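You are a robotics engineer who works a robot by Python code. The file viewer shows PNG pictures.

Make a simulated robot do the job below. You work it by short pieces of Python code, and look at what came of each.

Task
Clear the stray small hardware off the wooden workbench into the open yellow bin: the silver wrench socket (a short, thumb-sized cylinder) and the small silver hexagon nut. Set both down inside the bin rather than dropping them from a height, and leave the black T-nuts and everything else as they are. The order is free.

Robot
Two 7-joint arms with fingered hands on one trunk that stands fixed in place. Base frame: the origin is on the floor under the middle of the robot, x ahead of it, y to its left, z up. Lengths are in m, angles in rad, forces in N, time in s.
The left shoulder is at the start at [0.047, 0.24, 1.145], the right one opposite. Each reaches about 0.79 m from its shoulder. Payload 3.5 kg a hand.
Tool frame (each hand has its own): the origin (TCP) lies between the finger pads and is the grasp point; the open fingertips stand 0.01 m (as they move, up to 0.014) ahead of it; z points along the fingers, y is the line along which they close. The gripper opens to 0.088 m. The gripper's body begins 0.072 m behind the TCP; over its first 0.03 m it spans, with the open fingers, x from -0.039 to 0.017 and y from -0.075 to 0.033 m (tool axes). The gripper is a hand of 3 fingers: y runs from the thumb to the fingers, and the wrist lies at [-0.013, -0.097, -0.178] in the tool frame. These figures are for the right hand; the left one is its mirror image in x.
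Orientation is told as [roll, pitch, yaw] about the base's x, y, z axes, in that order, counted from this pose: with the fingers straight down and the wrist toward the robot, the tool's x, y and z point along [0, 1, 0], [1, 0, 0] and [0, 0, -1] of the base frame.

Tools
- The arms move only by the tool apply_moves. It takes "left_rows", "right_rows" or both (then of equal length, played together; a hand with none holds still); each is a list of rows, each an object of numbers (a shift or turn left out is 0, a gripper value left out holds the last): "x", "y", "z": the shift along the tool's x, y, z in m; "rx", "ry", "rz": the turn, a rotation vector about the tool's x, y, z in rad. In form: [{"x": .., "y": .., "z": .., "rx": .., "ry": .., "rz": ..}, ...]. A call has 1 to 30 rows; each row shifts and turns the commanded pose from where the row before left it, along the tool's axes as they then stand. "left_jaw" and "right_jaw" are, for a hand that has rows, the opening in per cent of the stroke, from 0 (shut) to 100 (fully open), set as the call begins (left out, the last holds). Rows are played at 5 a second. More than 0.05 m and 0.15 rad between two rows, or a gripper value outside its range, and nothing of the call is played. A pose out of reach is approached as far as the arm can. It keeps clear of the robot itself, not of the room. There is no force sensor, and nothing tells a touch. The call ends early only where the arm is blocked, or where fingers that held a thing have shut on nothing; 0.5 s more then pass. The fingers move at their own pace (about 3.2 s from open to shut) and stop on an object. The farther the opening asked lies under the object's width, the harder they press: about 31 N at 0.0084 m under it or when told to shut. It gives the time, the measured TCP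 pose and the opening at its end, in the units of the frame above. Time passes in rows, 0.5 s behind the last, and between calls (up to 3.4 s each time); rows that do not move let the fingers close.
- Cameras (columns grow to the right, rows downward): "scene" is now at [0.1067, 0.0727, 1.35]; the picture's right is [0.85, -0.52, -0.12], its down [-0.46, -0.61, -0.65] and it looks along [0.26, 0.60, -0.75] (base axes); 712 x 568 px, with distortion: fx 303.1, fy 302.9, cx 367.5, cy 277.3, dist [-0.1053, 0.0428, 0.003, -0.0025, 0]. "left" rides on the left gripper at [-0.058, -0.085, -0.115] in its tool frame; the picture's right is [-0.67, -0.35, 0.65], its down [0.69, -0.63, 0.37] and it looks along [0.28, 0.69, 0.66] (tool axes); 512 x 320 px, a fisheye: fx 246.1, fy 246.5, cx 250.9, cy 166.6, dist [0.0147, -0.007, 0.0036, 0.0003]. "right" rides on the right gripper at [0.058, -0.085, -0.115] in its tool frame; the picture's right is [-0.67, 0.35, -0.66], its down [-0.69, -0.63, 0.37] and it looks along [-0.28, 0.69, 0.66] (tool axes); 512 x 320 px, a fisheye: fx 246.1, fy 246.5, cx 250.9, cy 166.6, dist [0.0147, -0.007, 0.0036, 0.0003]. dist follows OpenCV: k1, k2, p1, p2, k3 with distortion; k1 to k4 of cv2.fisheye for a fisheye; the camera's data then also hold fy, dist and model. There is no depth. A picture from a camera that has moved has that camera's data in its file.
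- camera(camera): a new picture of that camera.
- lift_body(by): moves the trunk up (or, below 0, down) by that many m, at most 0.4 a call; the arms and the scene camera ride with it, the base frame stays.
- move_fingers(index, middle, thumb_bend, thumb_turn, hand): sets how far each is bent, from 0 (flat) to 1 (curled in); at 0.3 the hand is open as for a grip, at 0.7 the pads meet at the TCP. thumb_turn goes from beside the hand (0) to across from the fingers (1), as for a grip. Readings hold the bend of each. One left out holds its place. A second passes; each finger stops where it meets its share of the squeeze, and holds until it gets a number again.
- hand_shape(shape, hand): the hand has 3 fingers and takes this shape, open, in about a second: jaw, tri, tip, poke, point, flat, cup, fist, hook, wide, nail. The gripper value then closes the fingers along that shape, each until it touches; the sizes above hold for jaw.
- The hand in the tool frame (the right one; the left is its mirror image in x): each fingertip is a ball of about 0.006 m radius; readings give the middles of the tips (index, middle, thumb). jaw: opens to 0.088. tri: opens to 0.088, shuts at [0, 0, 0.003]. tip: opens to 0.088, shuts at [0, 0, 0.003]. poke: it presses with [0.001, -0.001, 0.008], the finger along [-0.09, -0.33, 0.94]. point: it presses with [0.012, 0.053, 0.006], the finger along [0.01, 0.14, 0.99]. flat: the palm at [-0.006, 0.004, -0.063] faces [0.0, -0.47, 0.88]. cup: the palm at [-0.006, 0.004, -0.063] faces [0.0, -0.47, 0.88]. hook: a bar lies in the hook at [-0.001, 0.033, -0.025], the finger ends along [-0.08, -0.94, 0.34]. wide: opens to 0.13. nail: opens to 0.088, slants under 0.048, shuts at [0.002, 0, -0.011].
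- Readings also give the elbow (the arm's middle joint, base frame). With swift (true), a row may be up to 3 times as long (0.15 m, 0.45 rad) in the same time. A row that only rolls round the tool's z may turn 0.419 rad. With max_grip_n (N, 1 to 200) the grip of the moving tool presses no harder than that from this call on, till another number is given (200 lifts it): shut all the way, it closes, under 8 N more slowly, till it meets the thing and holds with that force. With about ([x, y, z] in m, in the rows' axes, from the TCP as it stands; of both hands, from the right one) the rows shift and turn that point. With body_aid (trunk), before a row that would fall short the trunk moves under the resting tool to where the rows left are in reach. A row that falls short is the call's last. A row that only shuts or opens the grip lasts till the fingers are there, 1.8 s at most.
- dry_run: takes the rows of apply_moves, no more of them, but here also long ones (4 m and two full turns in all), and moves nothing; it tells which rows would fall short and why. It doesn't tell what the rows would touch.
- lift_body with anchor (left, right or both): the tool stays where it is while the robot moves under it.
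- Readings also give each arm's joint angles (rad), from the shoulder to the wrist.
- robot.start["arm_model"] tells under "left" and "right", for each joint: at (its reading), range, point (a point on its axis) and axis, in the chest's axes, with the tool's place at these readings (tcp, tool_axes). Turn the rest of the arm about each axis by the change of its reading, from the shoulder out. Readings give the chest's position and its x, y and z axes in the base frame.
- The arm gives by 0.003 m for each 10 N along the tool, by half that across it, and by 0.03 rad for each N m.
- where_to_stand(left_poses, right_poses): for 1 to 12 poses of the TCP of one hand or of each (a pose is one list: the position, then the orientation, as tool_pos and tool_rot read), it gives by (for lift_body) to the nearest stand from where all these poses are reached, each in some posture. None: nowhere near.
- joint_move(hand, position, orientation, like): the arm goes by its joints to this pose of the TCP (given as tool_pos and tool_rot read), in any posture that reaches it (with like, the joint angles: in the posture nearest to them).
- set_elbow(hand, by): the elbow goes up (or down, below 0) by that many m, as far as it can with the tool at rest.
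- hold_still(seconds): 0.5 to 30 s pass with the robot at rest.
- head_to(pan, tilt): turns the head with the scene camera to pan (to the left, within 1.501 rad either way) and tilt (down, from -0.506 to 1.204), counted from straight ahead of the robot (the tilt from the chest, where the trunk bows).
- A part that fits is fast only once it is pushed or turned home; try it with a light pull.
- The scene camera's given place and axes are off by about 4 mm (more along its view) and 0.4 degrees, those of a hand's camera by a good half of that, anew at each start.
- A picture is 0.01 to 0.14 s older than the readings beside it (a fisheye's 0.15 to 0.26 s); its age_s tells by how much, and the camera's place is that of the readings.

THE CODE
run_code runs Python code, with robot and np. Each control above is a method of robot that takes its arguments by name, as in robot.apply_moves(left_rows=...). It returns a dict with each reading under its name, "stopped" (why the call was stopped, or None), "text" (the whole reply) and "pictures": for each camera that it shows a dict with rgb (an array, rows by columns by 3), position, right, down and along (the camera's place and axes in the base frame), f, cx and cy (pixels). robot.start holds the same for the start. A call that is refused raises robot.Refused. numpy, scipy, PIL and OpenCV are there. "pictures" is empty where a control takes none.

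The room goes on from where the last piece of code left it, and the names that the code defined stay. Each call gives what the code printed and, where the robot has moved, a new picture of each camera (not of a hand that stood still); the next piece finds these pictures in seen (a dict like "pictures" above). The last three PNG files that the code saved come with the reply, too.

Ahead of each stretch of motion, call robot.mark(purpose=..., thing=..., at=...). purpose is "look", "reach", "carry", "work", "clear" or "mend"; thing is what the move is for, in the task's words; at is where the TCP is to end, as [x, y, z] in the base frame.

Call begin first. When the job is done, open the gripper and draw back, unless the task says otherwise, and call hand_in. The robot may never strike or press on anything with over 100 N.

Request:
begin()

```text
The code runs in /workdir/runs/start0.
time_s: 0.0
left_tool_pos: [0.3236, 0.4371, 1.279]
left_tool_rot: [0.0, 0.0, -0.001]
left_opening: 0.0876
left_shape: jaw
left_bend: [0.3, 0.3, 0.3, 0.97]
left_fingertips: [[-0.005, 0.0496, 0.0019], [0.0087, 0.0505, 0.0032], [-0.0002, -0.0497, 0.0006]]
left_joint angles: [-0.236, 1.789, 1.358, 1.768, 2.683, -2.349, 1.276]
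left_elbow: [0.0671, 0.5285, 1.234]
right_tool_pos: [0.4052, 0.0204, 1.3203]
right_tool_rot: [-0.002, 0.003, 0.002]
right_opening: 0.0876
right_shape: jaw
right_bend: [0.3, 0.3, 0.3, 0.97]
right_fingertips: [[0.0054, 0.0486, 0.0021], [-0.0085, 0.0495, 0.0029], [-0.0002, -0.0497, 0.0013]]
right_joint angles: [2.602, 0.773, -1.426, 1.524, -1.943, 2.0, -2.484]
right_elbow: [0.2469, -0.265, 1.4246]
trunk travel left (down, up): [-0.225, 0.23]
chest position: [0.0143, 0.002, 1.147]
chest axes: [[0.9899, 0.0002, -0.142], [-0.0004, 1.0, -0.0016], [0.142, 0.0017, 0.9899]]
head pan, tilt: [1.028, 0.785]
at 0 s; pictures: scene, right, left
```

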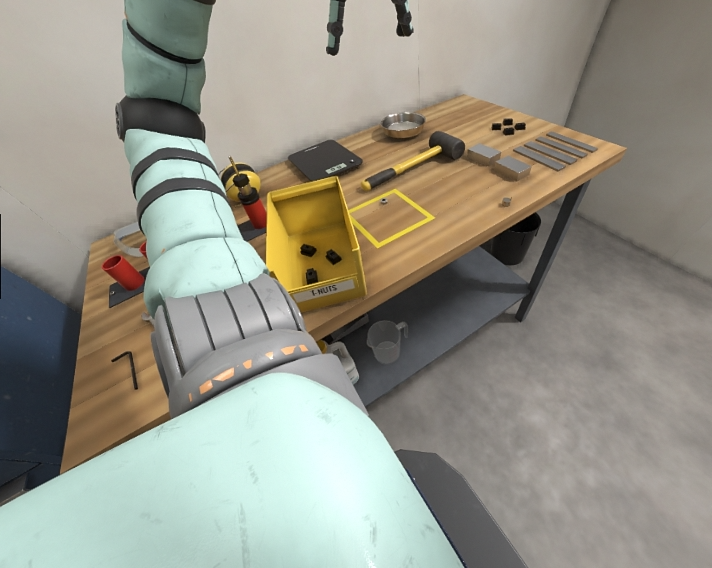

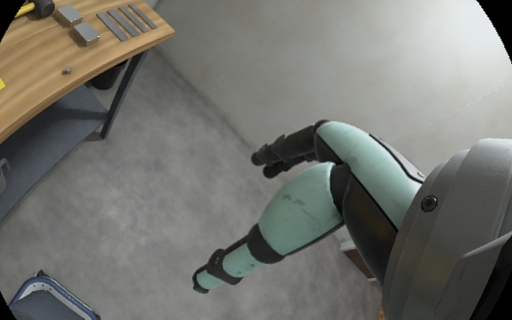

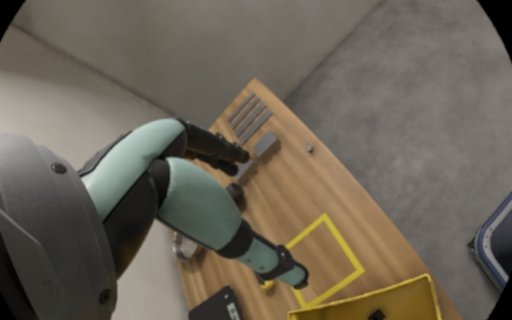

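```python
import cv2
from PIL import Image
S=robot.start
print(S.keys())
for k,p in S['pictures'].items():
    print(k,{a:(b if a!='rgb' else b.shape) for a,b in p.items()})
print(S['arm_model'])
def crop(p,x0,y0,x1,y1,s,name):
    im=Image.fromarray(p['rgb'][y0:y1,x0:x1]).resize(((x1-x0)*s,(y1-y0)*s),Image.BICUBIC); im.save(name)
P0=S['pictures']
crop(P0['scene'],240,90,640,330,3,'a.png')
crop(P0['scene'],340,160,540,260,6,'b.png')
crop(P0['left'],200,100,460,320,4,'c.png')
```

```text
dict_keys(['stopped', 'text', 'time_s', 'left_tool_pos', 'left_tool_rot', 'left_opening', 'left_shape', 'left_bend', 'left_fingertips', 'left_joint angles', 'left_elbow', 'right_tool_pos', 'right_tool_rot', 'right_opening', 'right_shape', 'right_bend', 'right_fingertips', 'right_joint angles', 'right_elbow', 'trunk travel left (down, up)', 'chest position', 'chest axes', 'head pan, tilt', 'pictures', 'arm_model'])
scene {'position': array([0.1067, 0.0727, 1.35  ]), 'right': array([ 0.848 , -0.5161, -0.1208]), 'down': array([-0.4614, -0.6066, -0.6474]), 'along': array([ 0.2609,  0.6047, -0.7525]), 'f': 303.1, 'cx': 367.5, 'cy': 277.3, 'fy': 302.9, 'dist': array([-0.1053,  0.0428,  0.003 , -0.0025,  0.    ]), 'model': 'radial', 'age_s': 0.092, 'rgb': (568, 712, 3)}
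right {'position': array([0.3179, 0.0786, 1.4356]), 'right': array([ 0.3508, -0.6695,  0.6547]), 'down': array([-0.6291, -0.6864, -0.3648]), 'along': array([ 0.6936, -0.2839, -0.662 ]), 'f': 246.1, 'cx': 250.9, 'cy': 166.6, 'fy': 246.5, 'dist': array([ 0.0147, -0.007 ,  0.0036,  0.0003]), 'model': 'fisheye', 'age_s': 0.238, 'rgb': (320, 512, 3)}
left {'position': array([0.2388, 0.3789, 1.3941]), 'right': array([-0.3501, -0.6699, -0.6547]), 'down': array([-0.6296,  0.6858, -0.3652]), 'along': array([ 0.6936,  0.2843, -0.6618]), 'f': 246.1, 'cx': 250.9, 'cy': 166.6, 'fy': 246.5, 'dist': array([ 0.0147, -0.007 ,  0.0036,  0.0003]), 'model': 'fisheye', 'age_s': 0.189, 'rgb': (320, 512, 3)}
{'left': {'at': [-0.23527, 1.78914, 1.35734, 1.76749, 2.68187, -2.34886, 1.27496], 'range': [[-1.15192, 2.96706], [-0.40143, 2.56563], [-2.56563, 2.56563], [0.03491, 2.51327], [-2.86234, 2.86234], [-2.86234, 2.86234], [-3.00197, 3.00197]], 'point': [[0.0375, 0.1711, 0.0012], [0.0329, 0.2383, 0.0019], [0.0311, 0.3265, 0.0218], [0.0394, 0.5265, 0.0937], [0.0804, 0.5185, 0.1801], [0.1634, 0.4452, 0.3398], [0.2024, 0.4453, 0.3011]], 'axis': [[0.0008, -0.9549, -0.2971], [0.9729, 0.0695, -0.2207], [0.0197, -0.9752, -0.2203], [0.9019, 0.1124, -0.417], [-0.427, 0.3774, -0.8218], [-0.9384, -0.2517, -0.2367], [-0.7101, -0.0019, 0.7041]], 'slides': [False, False, False, False, False, False, False], 'tcp': [0.2847, 0.4329, 0.1777], 'tool_axes': [[0.0001, 1.0, 0.0028], [0.9897, -0.0005, 0.1433], [0.1433, 0.0027, -0.9897]]}, 'right': {'at': [2.60263, 0.77388, -1.42663, 1.52437, -1.94238, 1.99997, -2.48325], 'range': [[-1.15192, 2.96706], [-0.40143, 2.56563], [-2.56563, 2.56563], [0.03491, 2.51327], [-2.86234, 2.86234], [-2.86234, 2.86234], [-3.00197, 3.00197]], 'point': [[0.0376, -0.1749, 0.0007], [0.0478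, -0.2314, 0.0359], [0.0889, -0.2505, 0.1141], [0.1879, -0.2669, 0.3017], [0.2127, -0.1859, 0.3467], [0.2377, 0.002, 0.3899], [0.2767, 0.0022, 0.3511]], 'axis': [[-0.0004, -0.9558, 0.294], [0.8593, -0.1507, -0.4889], [0.455, -0.2115, 0.865], [-0.8839, 0.0103, 0.4675], [0.1288, 0.9665, 0.2222], [-0.0204, 0.6872, -0.7262], [0.709, 0.0037, -0.7053]], 'slides': [False, False, False, False, False, False, False], 'tcp': [0.3588, 0.0154, 0.2277], 'tool_axes': [[-0.002, 1.0, 0.0032], [0.9899, 0.0015, 0.1418], [0.1418, 0.0035, -0.9899]]}}
at 0 s; pictures: a.png, b.png, c.png
```

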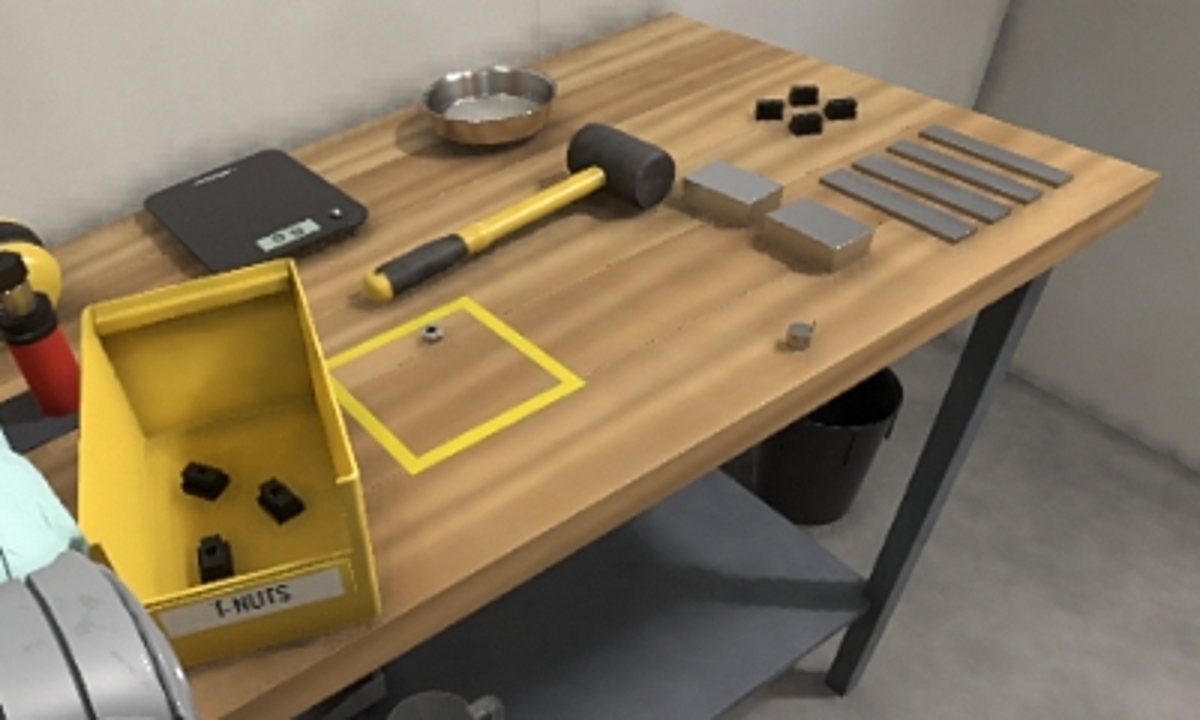

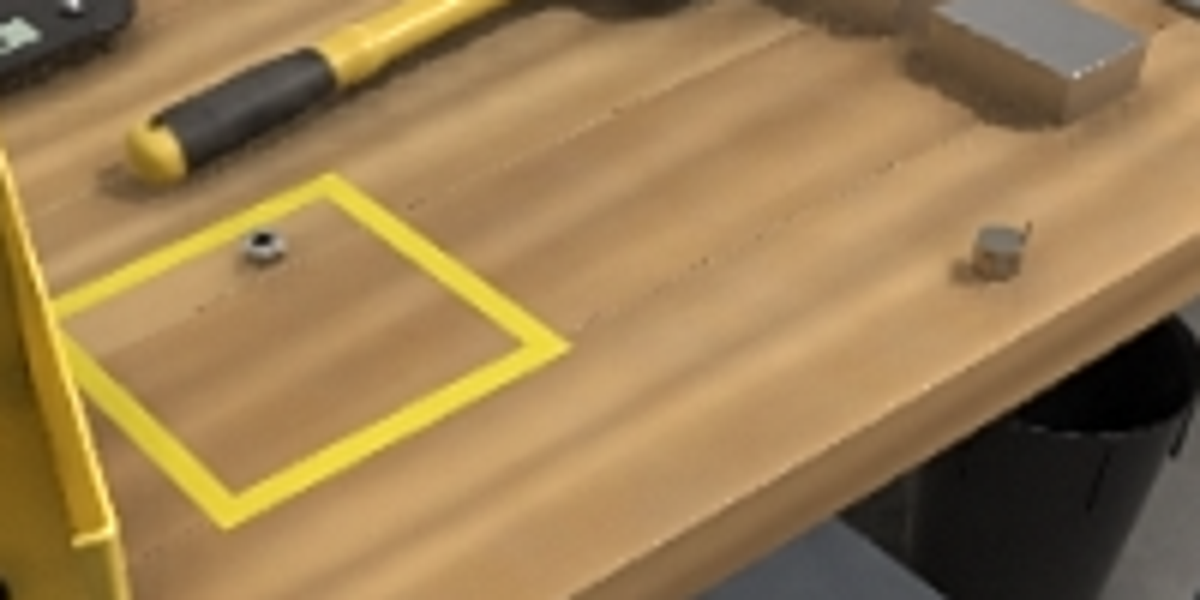

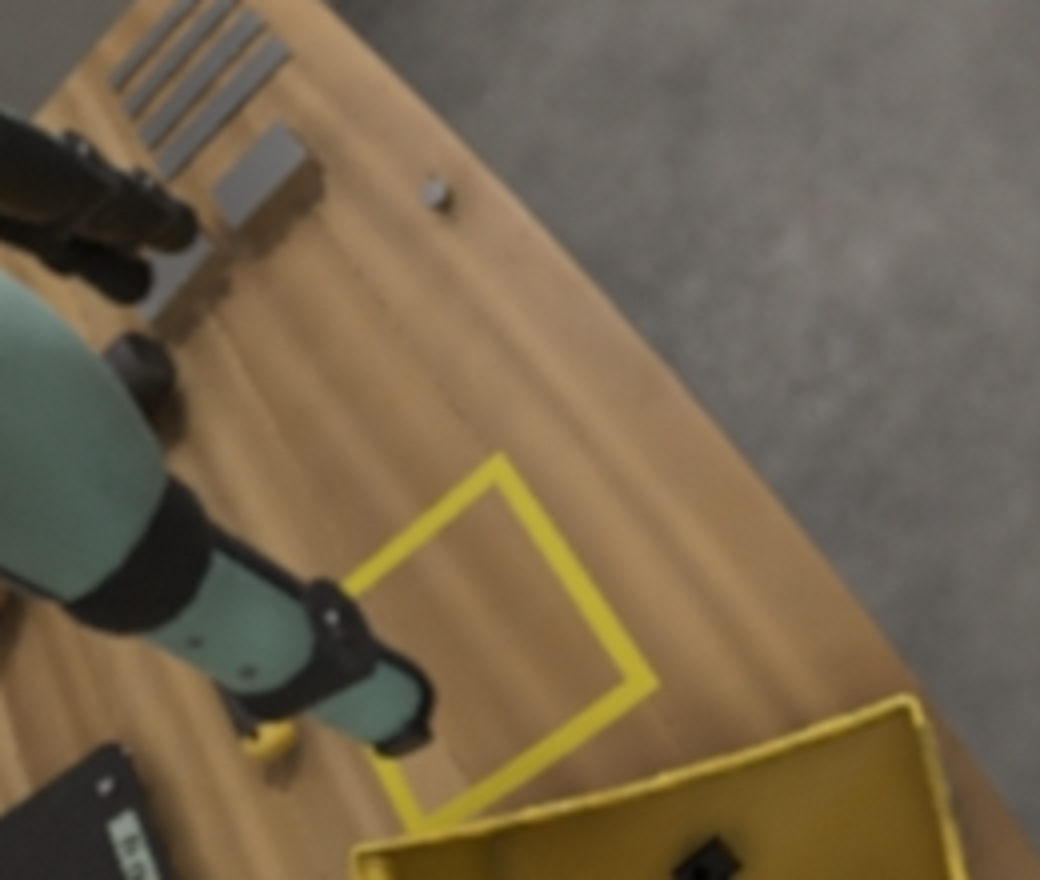

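```python
def ray(p,u,v):
    K=np.array([[p['f'],0,p['cx']],[0,p['fy'],p['cy']],[0,0,1.]])
    pt=np.array([[[u,v]]],float)
    if p['model']=='fisheye': n=cv2.fisheye.undistortPoints(pt,K,np.array(p['dist']).reshape(4,1))[0,0]
    else: n=cv2.undistortPointsIter(pt,K,np.array(p['dist']),None,None,(3,100,1e-10))[0,0]
    d=n[0]*np.array(p['right'])+n[1]*np.array(p['down'])+np.array(p['along'])
    return np.array(p['position']),d/np.linalg.norm(d)
def proj(p,X):
    X=np.atleast_2d(X).astype(float)
    R=np.array([p['right'],p['down'],p['along']]); c=(X-p['position'])@R.T
    K=np.array([[p['f'],0,p['cx']],[0,p['fy'],p['cy']],[0,0,1.]])
    if p['model']=='fisheye':
        r=np.hypot(c[:,0],c[:,1]); th=np.arctan2(r,c[:,2]); k=p['dist']
        td=th*(1+k[0]*th**2+k[1]*th**4+k[2]*th**6+k[3]*th**8)
        return np.c_[p['f']*td*c[:,0]/r+p['cx'],p['fy']*td*c[:,1]/r+p['cy']]
    return cv2.projectPoints(c,np.zeros(3),np.zeros(3),K,np.array(p['dist']))[0][:,0]
def tri(obs):
    A=np.zeros((3,3));b=np.zeros(3);rs=[]
    for p,u,v in obs:
        o,d=ray(p,u,v);M=np.eye(3)-np.outer(d,d);A+=M;b+=M@o;rs.append((o,M))
    X=np.linalg.solve(A,b)
    return X.round(4),[round(float(np.linalg.norm(M@(X-o))),4) for o,M in rs]
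def onz(p,u,v,z):
    o,d=ray(p,u,v);return (o+d*(z-o[2])/d[2]).round(4)
def cp(x0,y0,s,X,Y): return (x0+(X+.5)/s-.5,y0+(Y+.5)/s-.5)
sc,L,Rr=P0['scene'],P0['left'],P0['right']
print('sq far right',tri([(sc,*cp(340,160,6,572,347)),(L,*cp(200,100,4,500,450))]))
print('sq near',tri([(sc,*cp(340,160,6,228,530)),(L,*cp(200,100,4,660,685))]))
print('socket',tri([(sc,*cp(340,160,6,998,240)),(L,*cp(200,100,4,434,190))]))
print('bench corner',tri([(sc,626,148),(L,254,78),(Rr,175,32)]))
crop(sc,490,185,525,220,24,'a.png')
crop(sc,60,200,260,420,5,'b.png')
crop(Rr,0,0,190,140,6,'c.png')
```

```text
sq far right (array([0.4777, 0.4868, 0.9086]), [0.0013, 0.0013])
sq near (array([0.3215, 0.4871, 0.9052]), [0.0006, 0.0006])
socket (array([0.6314, 0.4212, 0.9248]), [0.0013, 0.0013])
bench corner (array([1.0991, 0.3942, 0.8996]), [0.0052, 0.0022, 0.0056])
at 0 s; pictures: a.png, b.png, c.png
```

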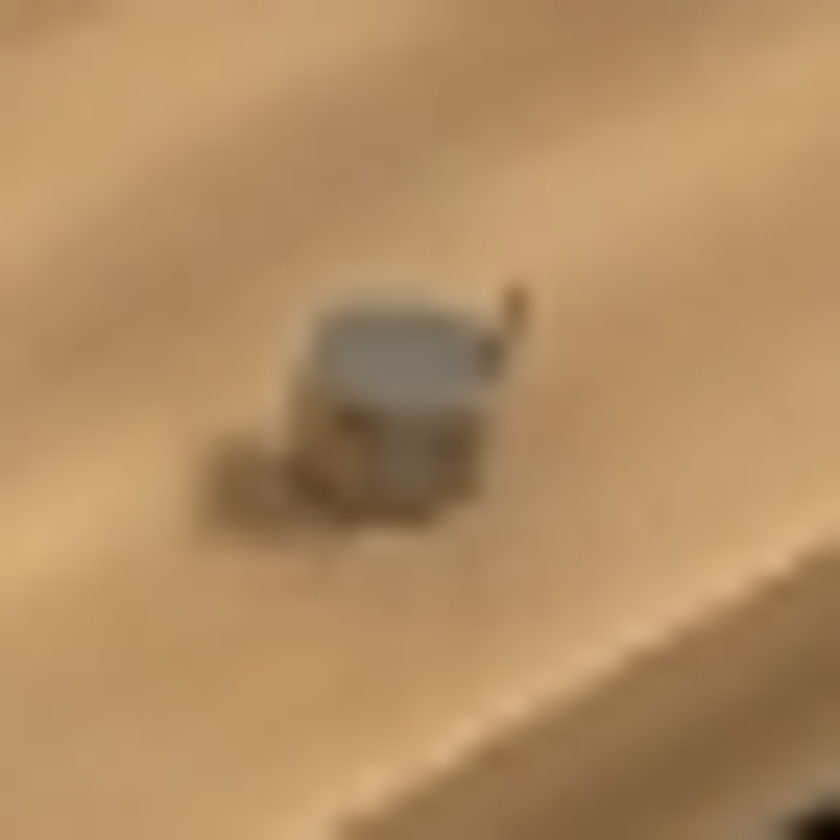

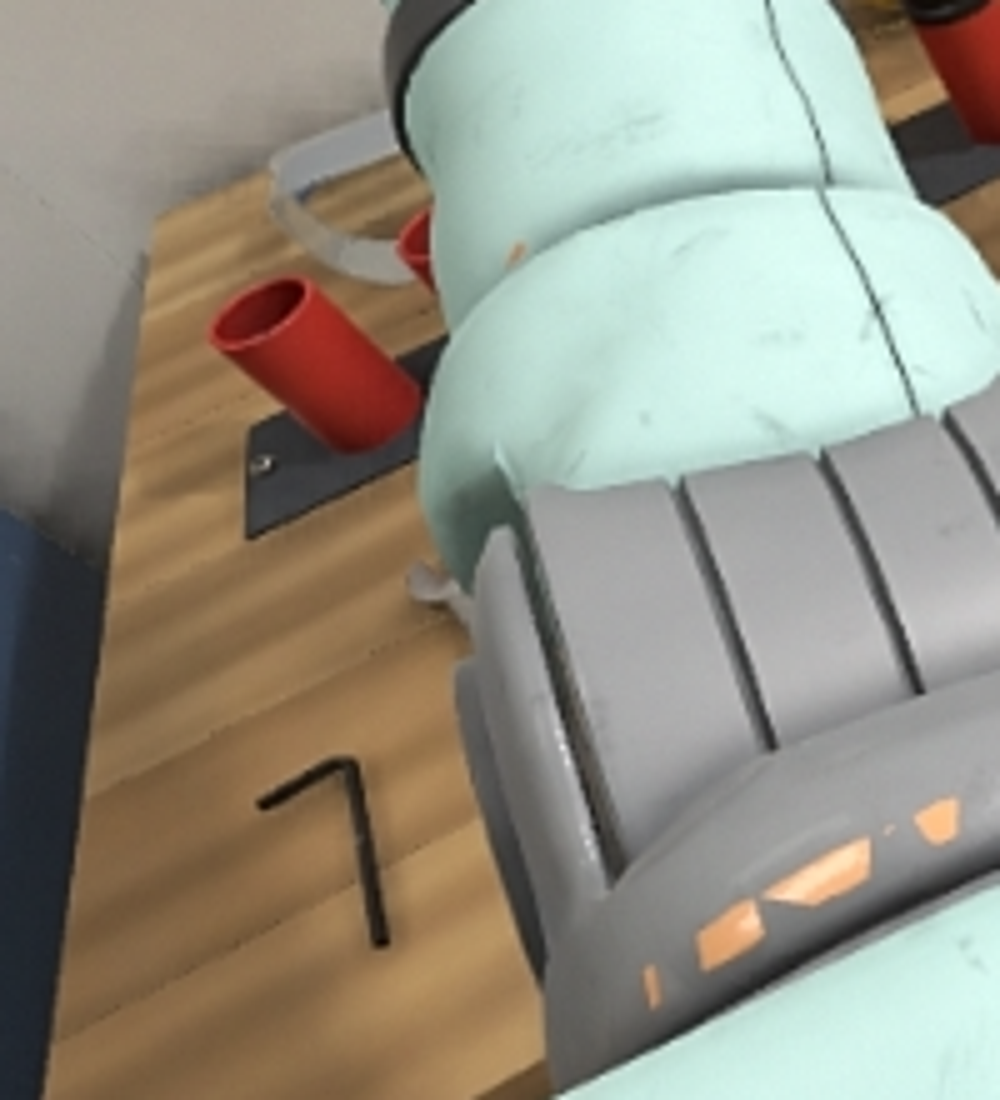

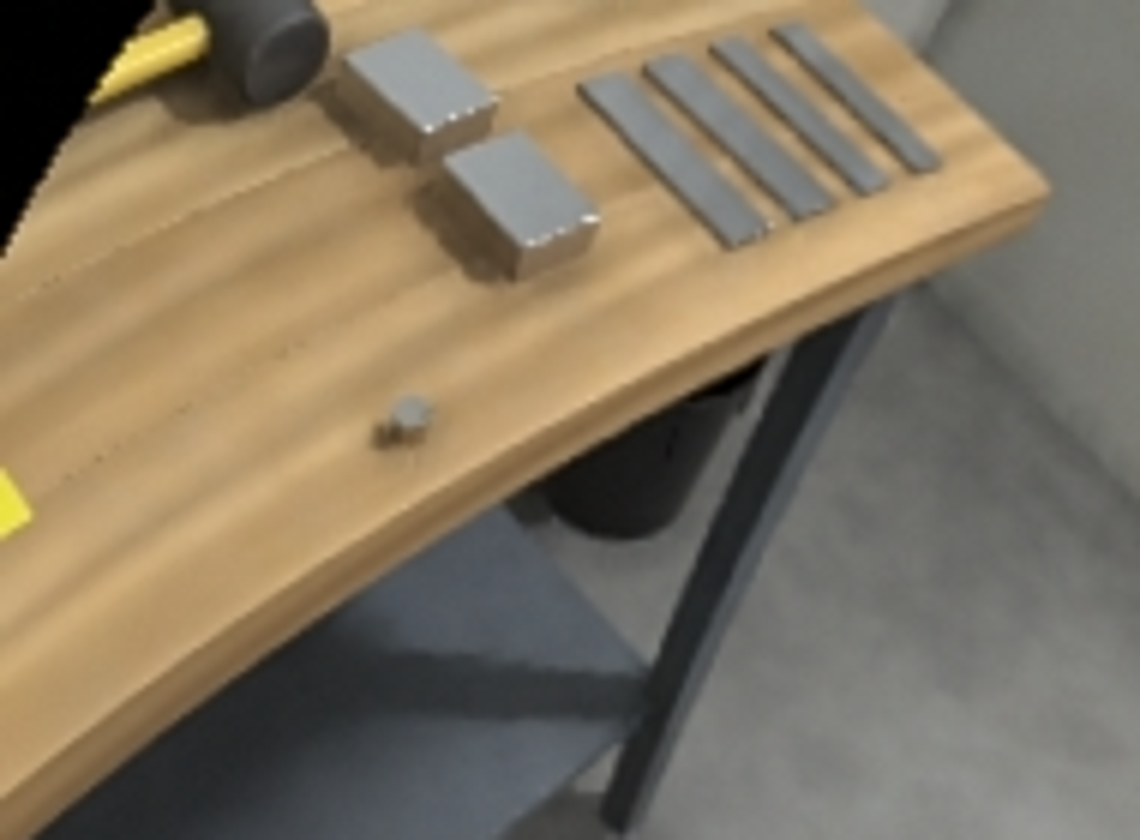

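```python
so=cp(490,185,24,405,352)
print('socket top',tri([(sc,*so),(L,*cp(200,100,4,434,190)),(Rr,*cp(0,0,6,411,410))]))
print('sq far right',tri([(sc,*cp(340,160,6,572,347)),(L,*cp(200,100,4,500,450)),(Rr,*cp(0,0,6,33,516))]))
for z in (0.9,0.905):
    print('nut',onz(sc,*cp(340,160,6,263,246),z+0.005))
    print('sq',[onz(sc,*cp(340,160,6,*q),z) for q in [(572,347),(228,530),(332,171)]])
print(onz(sc,*cp(490,185,24,312,345),0.922),onz(sc,*cp(490,185,24,500,365),0.922))
crop(sc,250,165,390,325,7,'a.png')
crop(L,270,250,460,320,6,'b.png')
crop(sc,372,190,396,214,32,'c.png')
```

```text
socket top (array([0.6348, 0.4208, 0.9215]), [0.0027, 0.0006, 0.0029])
sq far right (array([0.4795, 0.4869, 0.9045]), [0.003, 0.0013, 0.0033])
nut [0.4247 0.622  0.905 ]
sq [array([0.4835, 0.4949, 0.9   ]), array([0.3234, 0.4921, 0.9   ]), array([0.4826, 0.6552, 0.9   ])]
nut [0.4211 0.6158 0.91  ]
sq [array([0.4793, 0.4902, 0.905 ]), array([0.321 , 0.4875, 0.905 ]), array([0.4784, 0.6488, 0.905 ])]
[0.6291 0.4299 0.922 ] [0.6403 0.4167 0.922 ]
at 0 s; pictures: a.png, b.png, c.png
```

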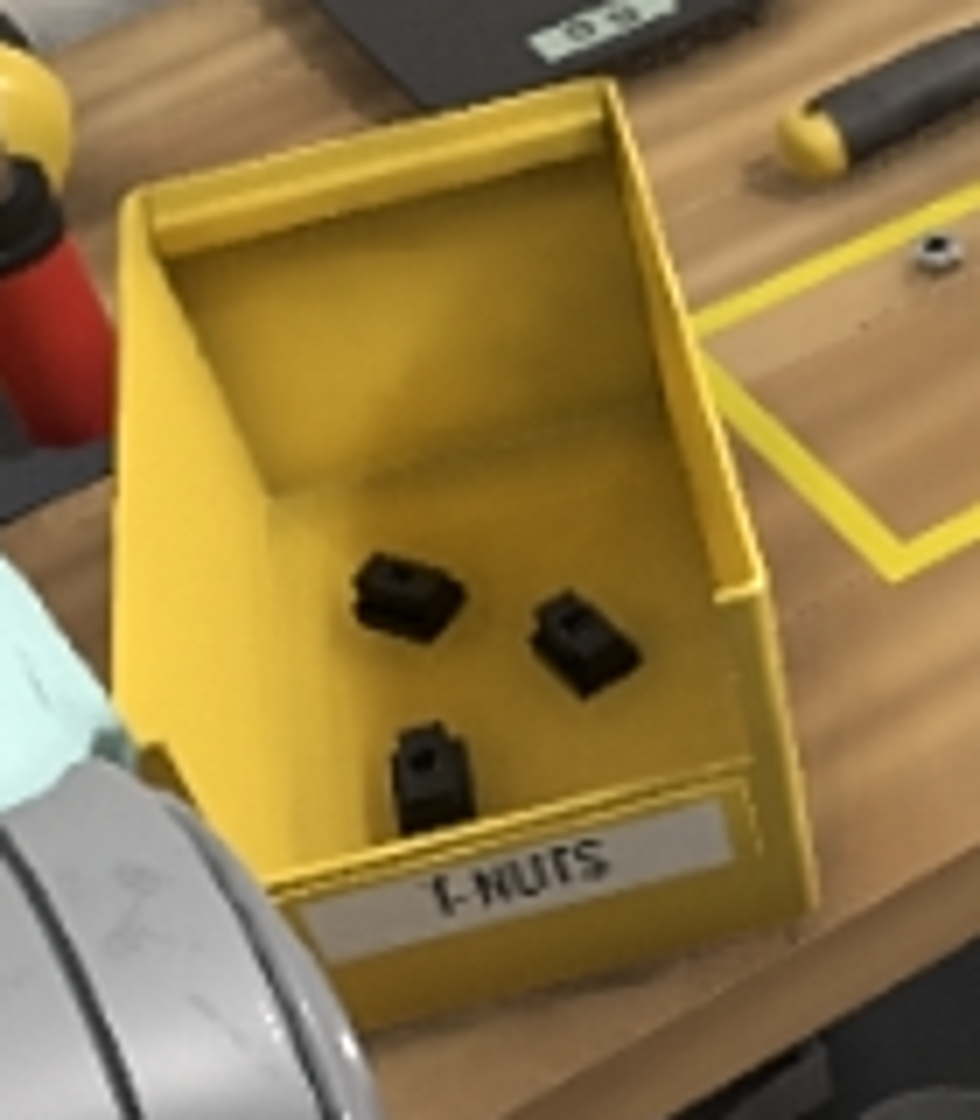

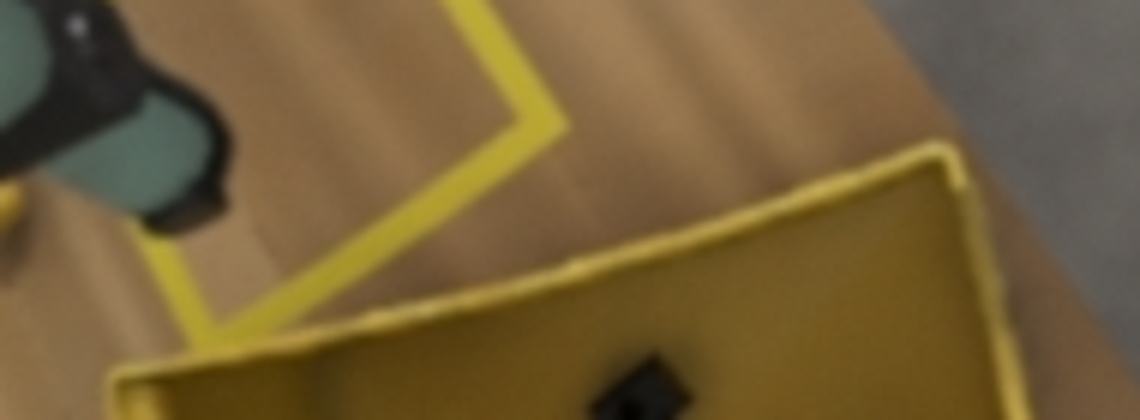

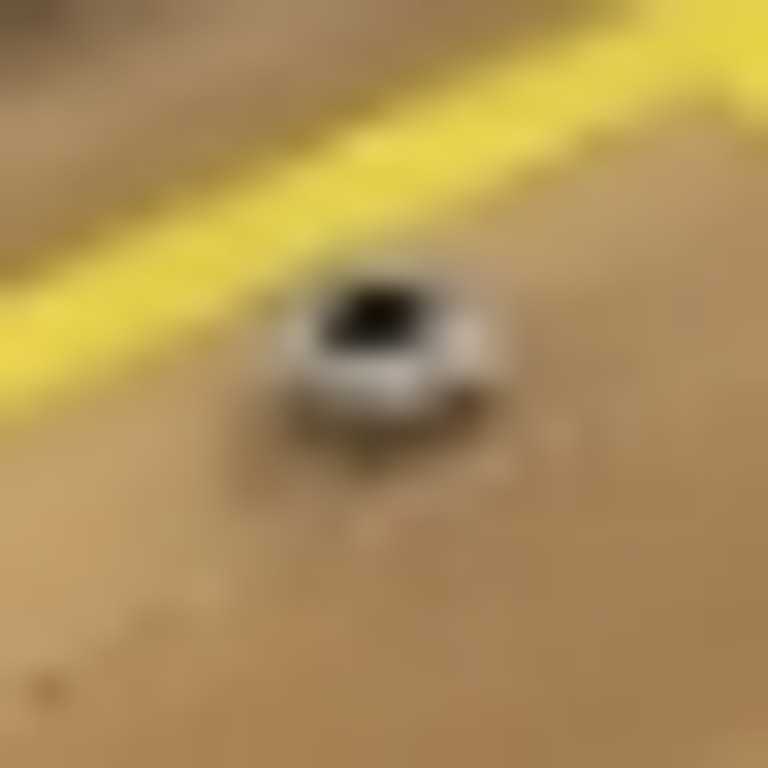

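```python
c=lambda X,Y:cp(250,165,7,X,Y)
print('back right top',tri([(sc,*c(608,80)),(L,*cp(270,250,6,112,375))]))
print('front right top',tri([(sc,*c(760,585)),(L,*cp(270,250,6,945,146))]))
print('tnut',tri([(sc,*c(571,622)),(L,*cp(270,250,6,632,410))]))
for z in (1.02,1.03):
  print(z,[onz(sc,*c(*q),z) for q in [(608,80),(760,585),(135,195),(115,720)]])
print('floor',[onz(sc,*c(*q),0.906) for q in [(272,497),(668,398),(815,910),(360,1030)]])
print('tnuts',[onz(sc,*c(*q),0.915) for q in [(408,597),(585,643),(432,780)]])
for z in (0.95,0.96,0.97,0.98): print('front lip',[onz(sc,*c(*q),z) for q in [(270,885),(750,762)]])
print('nut w',onz(sc,*cp(372,190,32,272,345),0.908),onz(sc,*cp(372,190,32,503,350),0.908))
```

```text
back right top (array([0.312 , 0.6049, 1.0291]), [0.0021, 0.0021])
front right top (array([0.2392, 0.3912, 1.0275]), [0.0015, 0.0015])
tnut (array([0.2299, 0.5141, 0.9247]), [0.0024, 0.0024])
1.02 [array([0.3159, 0.621 , 1.02  ]), array([0.2409, 0.3992, 1.02  ]), array([0.1769, 0.6667, 1.02  ]), array([0.1017, 0.4549, 1.02  ])]
1.03 [array([0.3095, 0.6044, 1.03  ]), array([0.2369, 0.3893, 1.03  ]), array([0.1747, 0.6487, 1.03  ]), array([0.1019, 0.4433, 1.03  ])]
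floor [array([0.1787, 0.6534, 0.906 ]), array([0.3085, 0.6109, 0.906 ]), array([0.2364, 0.395 , 0.906 ]), array([0.1187, 0.4332, 0.906 ])]
tnuts [array([0.1947, 0.5677, 0.915 ]), array([0.2299, 0.5147, 0.915 ]), array([0.1697, 0.4934, 0.915 ])]
front lip [array([0.1157, 0.453 , 0.95  ]), array([0.2346, 0.4137, 0.95  ])]
front lip [array([0.1155, 0.4435, 0.96  ]), array([0.2314, 0.4052, 0.96  ])]
front lip [array([0.1152, 0.434 , 0.97  ]), array([0.2282, 0.3967, 0.97  ])]
front lip [array([0.115 , 0.4245, 0.98  ]), array([0.225 , 0.3881, 0.98  ])]
nut w [0.4167 0.6249 0.908 ] [0.4301 0.6125 0.908 ]
at 0 s; pictures: none, as the robot has not moved
```

```python
from scipy.spatial.transform import Rotation as Rot, Slerp
R0=np.array([[0,1,0],[1,0,0],[0,0,-1.]]).T
def rpy2R(r): return Rot.from_euler('xyz',r).as_matrix()@R0
def R2rpy(R): return Rot.from_matrix(R@R0.T).as_euler('xyz')
def ori(yaw,pitch=0,roll=0): return rpy2R(np.radians([roll,pitch,yaw]))
def rows_from(poses,p,R):
    rows=[]
    for q,Q in poses:
        d=R.T@(np.array(q)-p); w=Rot.from_matrix(R.T@Q).as_rotvec()
        rows.append(dict(zip(['x','y','z','rx','ry','rz'],map(float,np.r_[d,w])))); p,R=np.array(q),Q
    return rows
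cur=[np.array(S['left_tool_pos']),rpy2R(S['left_tool_rot'])]
bc=np.array([0.2065,0.52]);bu=np.array([0.32,0.947]);bv=np.array([0.947,-0.32])
def B(u,v,z): return np.r_[bc+u*bu+v*bv,z]
poses=[([0.635,0.421,0.915],ori(30,15)),(B(-0.055,0.015,0.918),ori(71,15)),([0.423,0.618,0.91],ori(50)),(B(0.06,0.02,0.915),ori(71,15)),(B(-0.055,0.015,1.08),ori(71,15))]
for q,Q in poses:
    print(robot.where_to_stand(left_poses=[list(map(float,np.r_[q,R2rpy(Q)]))])['text'])
path=[([0.62,0.42,1.0],ori(30,15)),poses[0],([0.6,0.42,1.05],ori(30,15)),poses[4],poses[1],poses[4],([0.423,0.618,1.05],ori(50)),poses[2]]
r=robot.dry_run(left_rows=rows_from(path,*cur));print(r)
```

```text
by: -0.2
by: 0.0
by: 0.0
by: 0.0
by: 0.0
{'stopped': None, 'text': 'left hand would fall short: row 5, 6 (row 5: joint 1, 4 at its end (1 is at the shoulder); short by 0.081 m and 0.0 rad; another posture of the arm reaches the last pose; with body_aid the robot looks for a place from which the rows are in reach)\nleft fingertips at the last pose, as now bent (base frame): [[0.457, 0.651, 0.911], [0.447, 0.661, 0.91], [0.39, 0.579, 0.912]]', 'left hand would fall short': 'row 5, 6 (row 5: joint 1, 4 at its end (1 is at the shoulder); short by 0.081 m and 0.0 rad; another posture of the arm reaches the last pose; with body_aid the robot looks for a place from which the rows are in reach)', 'left fingertips at the last pose, as now bent (base frame)': [[0.457, 0.651, 0.911], [0.447, 0.661, 0.91], [0.39, 0.579, 0.912]], 'pictures': {}}
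at 0 s; pictures: scene
```

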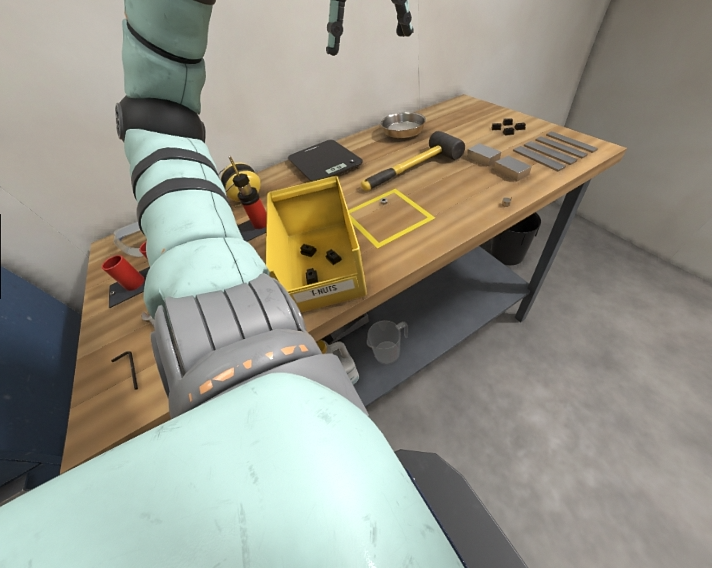

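```python
from scipy.optimize import least_squares
AM=S['arm_model']['left']
q_at=np.array(AM['at']);rng=np.array(AM['range']);pts=np.array(AM['point']);axs=np.array(AM['axis']);axs/=np.linalg.norm(axs,axis=1)[:,None]
CH=[np.array(S['chest position']),np.array(S['chest axes']).T]
def fk(q,ch=None):
    ch=ch or CH
    R=np.eye(3);t=np.zeros(3);J=[]
    for i in range(7):
        J.append(ch[0]+ch[1]@(R@pts[i]+t))
        Ri=cv2.Rodrigues(axs[i]*(q[i]-q_at[i]))[0]
        t=t+R@(pts[i]-Ri@pts[i]);R=R@Ri
    return ch[0]+ch[1]@(R@np.array(AM['tcp'])+t),ch[1]@R@np.array(AM['tool_axes']).T,np.array(J)
print(fk(q_at))
def ik(p,Q,q0,ch=None,w=0.01):
    def f(q):
        a,b,_=fk(q,ch);return np.r_[(a-p),0.3*Rot.from_matrix(b@Q.T).as_rotvec(),w*(q-q0)]
    s=least_squares(f,np.clip(q0,rng[:,0]+.021,rng[:,1]-.021),bounds=(rng[:,0]+.02,rng[:,1]-.02))
    return s.x,np.linalg.norm(s.fun[:6])
def interp(poses,p,R,dp=0.04,da=0.12):
    out=[]
    for q,Q in poses:
        q=np.array(q,float);w=Rot.from_matrix(R.T@Q).as_rotvec()
        n=max(1,int(np.ceil(max(np.linalg.norm(q-p)/dp,np.linalg.norm(w)/da))))
        for i in range(1,n+1): out.append((p+(q-p)*i/n,R@Rot.from_rotvec(w*i/n).as_matrix()))
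        p,R=q,Q
    return out
def sim(path,q=None,start=None,ch=None):
    q=q_at.copy() if q is None else q;p,R=start or cur
    for P in path:
        me=0
        for a,b in interp([P],p,R):
            q,e=ik(a,b,q,ch);me=max(me,e)
        p,R=a,b
        J=fk(q,ch)[2]
        print(np.round(p,3),'err %.3f'%me,q.round(2),'elb',J[3].round(2),'wr',J[5].round(2))
sim(path)
```

```text
(array([0.32118477, 0.43525903, 1.28178519]), array([[ 9.65900000e-05,  1.00005283e+00,  1.31419000e-03],
       [ 1.00000478e+00, -5.84500000e-05,  1.04617000e-03],
       [ 1.15752000e-03,  1.31607000e-03, -1.00005695e+00]]), array([[0.05152321, 0.17310954, 1.14258912],
       [0.04704219, 0.24030981, 1.14382773],
       [0.04805089, 0.32854328, 1.16364122],
       [0.06639686, 0.52866717, 1.23331643],
       [0.11925476, 0.52082225, 1.31303459],
       [0.22412318, 0.44781034, 1.4594529 ],
       [0.25723384, 0.44785235, 1.41560561]]))
[0.62 0.42 1.  ] err 0.039 [-1.13  2.55  0.99  1.16  2.19 -1.1   1.09] elb [0.25 0.43 1.26] wr [0.53 0.41 1.2 ]
[0.635 0.421 0.915] err 0.076 [-1.13  2.55  0.8   1.3   2.07 -0.79  1.13] elb [0.25 0.43 1.26] wr [0.5  0.41 1.14]
[0.6  0.42 1.05] err 0.057 [-1.13  2.55  1.14  1.07  2.24 -1.32  1.11] elb [0.25 0.42 1.27] wr [0.53 0.41 1.25]
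[0.203 0.463 1.08 ] err 0.000 [-1.08  1.3   1.62  2.42  2.48 -2.36  2.45] elb [-0.08  0.51  1.19] wr [0.18 0.42 1.28]
[0.203 0.463 0.918] err 0.008 [-1.13  1.29  0.94  2.49  1.58 -1.69  2.23] elb [-0.09  0.51  1.18] wr [0.18 0.43 1.11]
[0.203 0.463 1.08 ] err 0.008 [-1.13  1.3   1.65  2.42  2.45 -2.29  2.4 ] elb [-0.09  0.51  1.2 ] wr [0.18 0.42 1.28]
[0.423 0.618 1.05 ] err 0.000 [-0.75  1.8   0.88  1.61  1.68 -1.39  1.41] elb [0.06 0.53 1.23] wr [0.35 0.55 1.23]
[0.423 0.618 0.91 ] err 0.000 [-1.01  2.01  0.57  1.6   1.37 -0.78  1.62] elb [0.11 0.52 1.24] wr [0.35 0.55 1.09]
at 0 s; pictures: none, as the robot has not moved
```

```python
def dry(path,start=None):
    r=robot.dry_run(left_rows=rows_from(path,*(start or cur)));return r['text'].split('\nleft fingertips')[0]
for gy,gp in [(30,0),(30,8),(45,5)]:
  for (u,v,y,pt,ro) in [(-0.055,0.025,60,20,-7),(-0.05,0.025,45,20,0),(-0.07,0.025,60,25,-7),(0.05,0.025,45,10,0)]:
    path=[([0.63,0.42,0.98],ori(gy,gp)),([0.635,0.421,0.918],ori(gy,gp)),([0.6,0.42,1.02],ori(gy,gp)),(B(u,v,1.08),ori(y,pt,ro)),(B(u,v,0.915),ori(y,pt,ro))]
    print(gy,gp,u,v,y,pt,ro,dry(path))
print(ori(71,0,-7)@np.array([-0.058,-0.085,-0.115]))
```

```text
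30 0 -0.055 0.025 60 20 -7 every row is in reach
30 0 -0.05 0.025 45 20 0 every row is in reach
30 0 -0.07 0.025 60 25 -7 every row is in reach
30 0 0.05 0.025 45 10 0 every row is in reach
30 8 -0.055 0.025 60 20 -7 every row is in reach
30 8 -0.05 0.025 45 20 0 every row is in reach
30 8 -0.07 0.025 60 25 -7 every row is in reach
30 8 0.05 0.025 45 10 0 every row is in reach
45 5 -0.055 0.025 60 20 -7 every row is in reach
45 5 -0.05 0.025 45 20 0 every row is in reach
45 5 -0.07 0.025 60 25 -7 every row is in reach
45 5 0.05 0.025 45 10 0 every row is in reach
[ 0.0135066  -0.09454845  0.12121123]
at 0 s; pictures: scene
```

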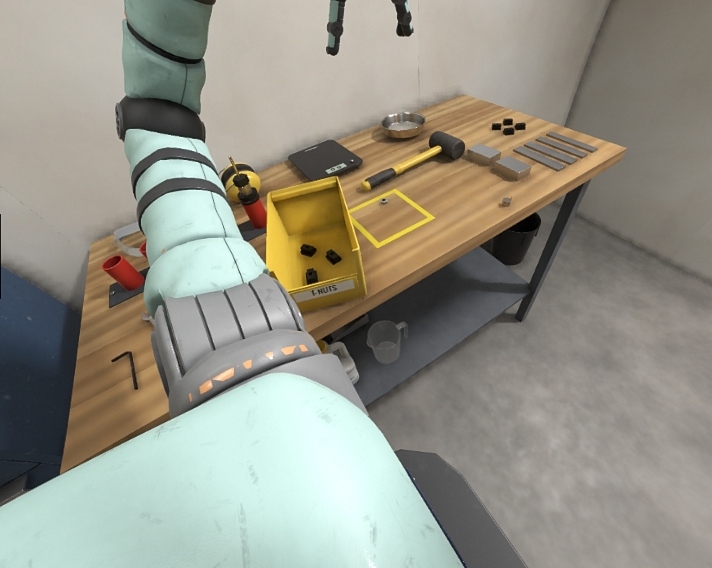

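```python
def smooth(poses,p,R,dp=0.04,da=0.12,ease=True):
    W=[(np.array(p,float),R)]+[(np.array(a,float),b) for a,b in poses]
    seg=[max(np.linalg.norm(W[i+1][0]-W[i][0])/dp,Rot.from_matrix(W[i][1].T@W[i+1][1]).magnitude()/da,1e-6) for i in range(len(W)-1)]
    s=np.r_[0,np.cumsum(seg)];n=int(np.ceil(s[-1]))+(2 if ease else 0)
    w=np.ones(n)
    if ease:
        w[0]=w[-1]=0.35
        if n>3: w[1]=w[-2]=0.7
    t=np.minimum(np.cumsum(w)/w.sum()*s[-1],s[-1])
    sl=Slerp(s,Rot.from_matrix([b for a,b in W]));Pp=np.array([a for a,b in W])
    return [(np.array([np.interp(k,s,Pp[:,j]) for j in range(3)]),sl(k).as_matrix()) for k in t]
def show(r):
    print('stopped',r['stopped'])
    for k in ['time_s','left_tool_pos','left_tool_rot','left_opening','left_fingertips','left_bend','left_joint angles','left_elbow','chest position']: print(k,r.get(k))
def go(poses,dp=0.04,da=0.12,ease=True,**kw):
    global cur,last
    tr=smooth(poses,*cur,dp,da,ease)
    r=robot.apply_moves(left_rows=rows_from(tr,*cur),**kw)
    cur=[tr[-1][0],tr[-1][1]];last=r
    print('rows',len(tr),'aim',cur[0].round(4),R2rpy(cur[1]).round(3));show(r);return r
G=ori(30,8)
robot.mark(purpose='reach',thing='silver wrench socket',at=[0.635,0.421,0.919])
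r=go([([0.635,0.421,0.975],G)],dp=0.045,left_jaw=50)
print(r['text'])
```

```text
rows 12 aim [0.635 0.421 0.975] [-0.     0.14   0.524]
stopped None
time_s 4.3
left_tool_pos [0.6342, 0.4182, 0.9773]
left_tool_rot [0.003, 0.141, 0.525]
left_opening 0.0437
left_fingertips [[-0.005, 0.0278, 0.0036], [0.0094, 0.0287, 0.0035], [-0.0003, -0.0286, 0.0026]]
left_bend [0.5, 0.5, 0.5, 1.0]
left_joint angles [1.117, 1.021, -0.527, 1.215, 1.422, -1.815, 1.326]
left_elbow [0.2901, 0.4424, 1.0956]
chest position [0.0174, 0.0014, 1.1454]
time_s: 4.3
left_tool_pos: [0.6342, 0.4182, 0.9773]
left_tool_rot: [0.003, 0.141, 0.525]
left_opening: 0.0437
left_shape: jaw
left_bend: [0.5, 0.5, 0.5, 1.0]
left_fingertips: [[-0.005, 0.0278, 0.0036], [0.0094, 0.0287, 0.0035], [-0.0003, -0.0286, 0.0026]]
left_joint angles: [1.117, 1.021, -0.527, 1.215, 1.422, -1.815, 1.326]
left_elbow: [0.2901, 0.4424, 1.0956]
right_tool_pos: [0.405, 0.0202, 1.3205]
right_tool_rot: [-0.002, 0.005, 0.002]
right_opening: 0.0879
right_shape: jaw
right_bend: [0.3, 0.3, 0.3, 0.97]
right_fingertips: [[0.0054, 0.0486, 0.0021], [-0.0085, 0.0495, 0.0029], [-0.0002, -0.0497, 0.0013]]
right_joint angles: [2.613, 0.773, -1.428, 1.52, -1.941, 2.007, -2.489]
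right_elbow: [0.2442, -0.2648, 1.4201]
left joints allow a turn about the tool's z of: [1.222, -1.047]
trunk travel left (down, up): [-0.225, 0.23]
chest position: [0.0174, 0.0014, 1.1454]
chest axes: [[0.9894, -0.0002, -0.1453], [0.0, 1.0, -0.0013], [0.1453, 0.0013, 0.9894]]
head pan, tilt: [1.028, 0.785]
at 4 s; pictures: scene, left
```

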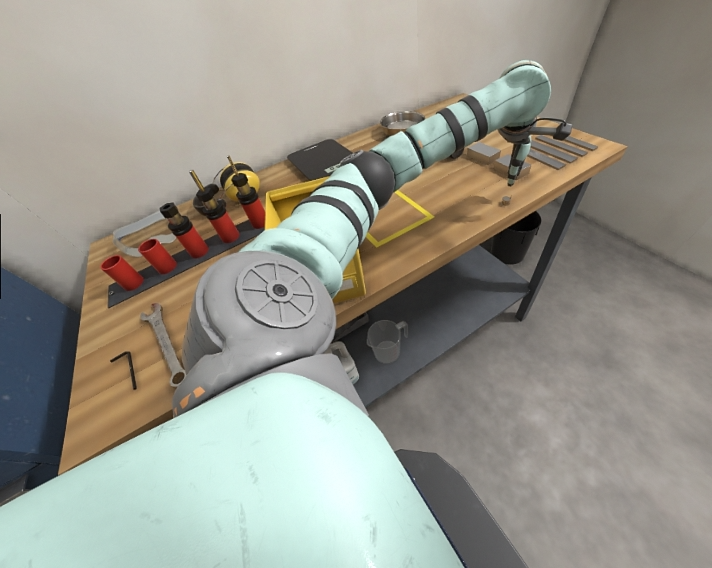

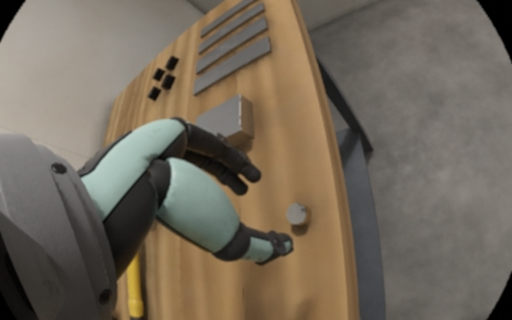

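```python
P1={'scene':seen['scene'],'left':seen['left']}
r=robot.camera(camera='left');print(r['text'][:400]);L1=r['pictures']['left']
print(L1['position'],P1['left']['position'],P1['scene']['position'],P1['scene']['along'])
crop(L1,275,190,325,240,18,'a.png')
crop(P1['scene'],470,50,600,220,6,'b.png')
a=np.hstack([sc['rgb'][140:320,240:420],P1['scene']['rgb'][140:320,240:420]]);Image.fromarray(a).resize((1440,720),Image.BICUBIC).save('c.png')
```

```text
taken
[0.6032 0.3339 1.102 ] [0.6032 0.3339 1.102 ] [0.1095 0.0722 1.3479] [ 0.2586  0.6048 -0.7532]
at 4 s; pictures: a.png, b.png, c.png
```

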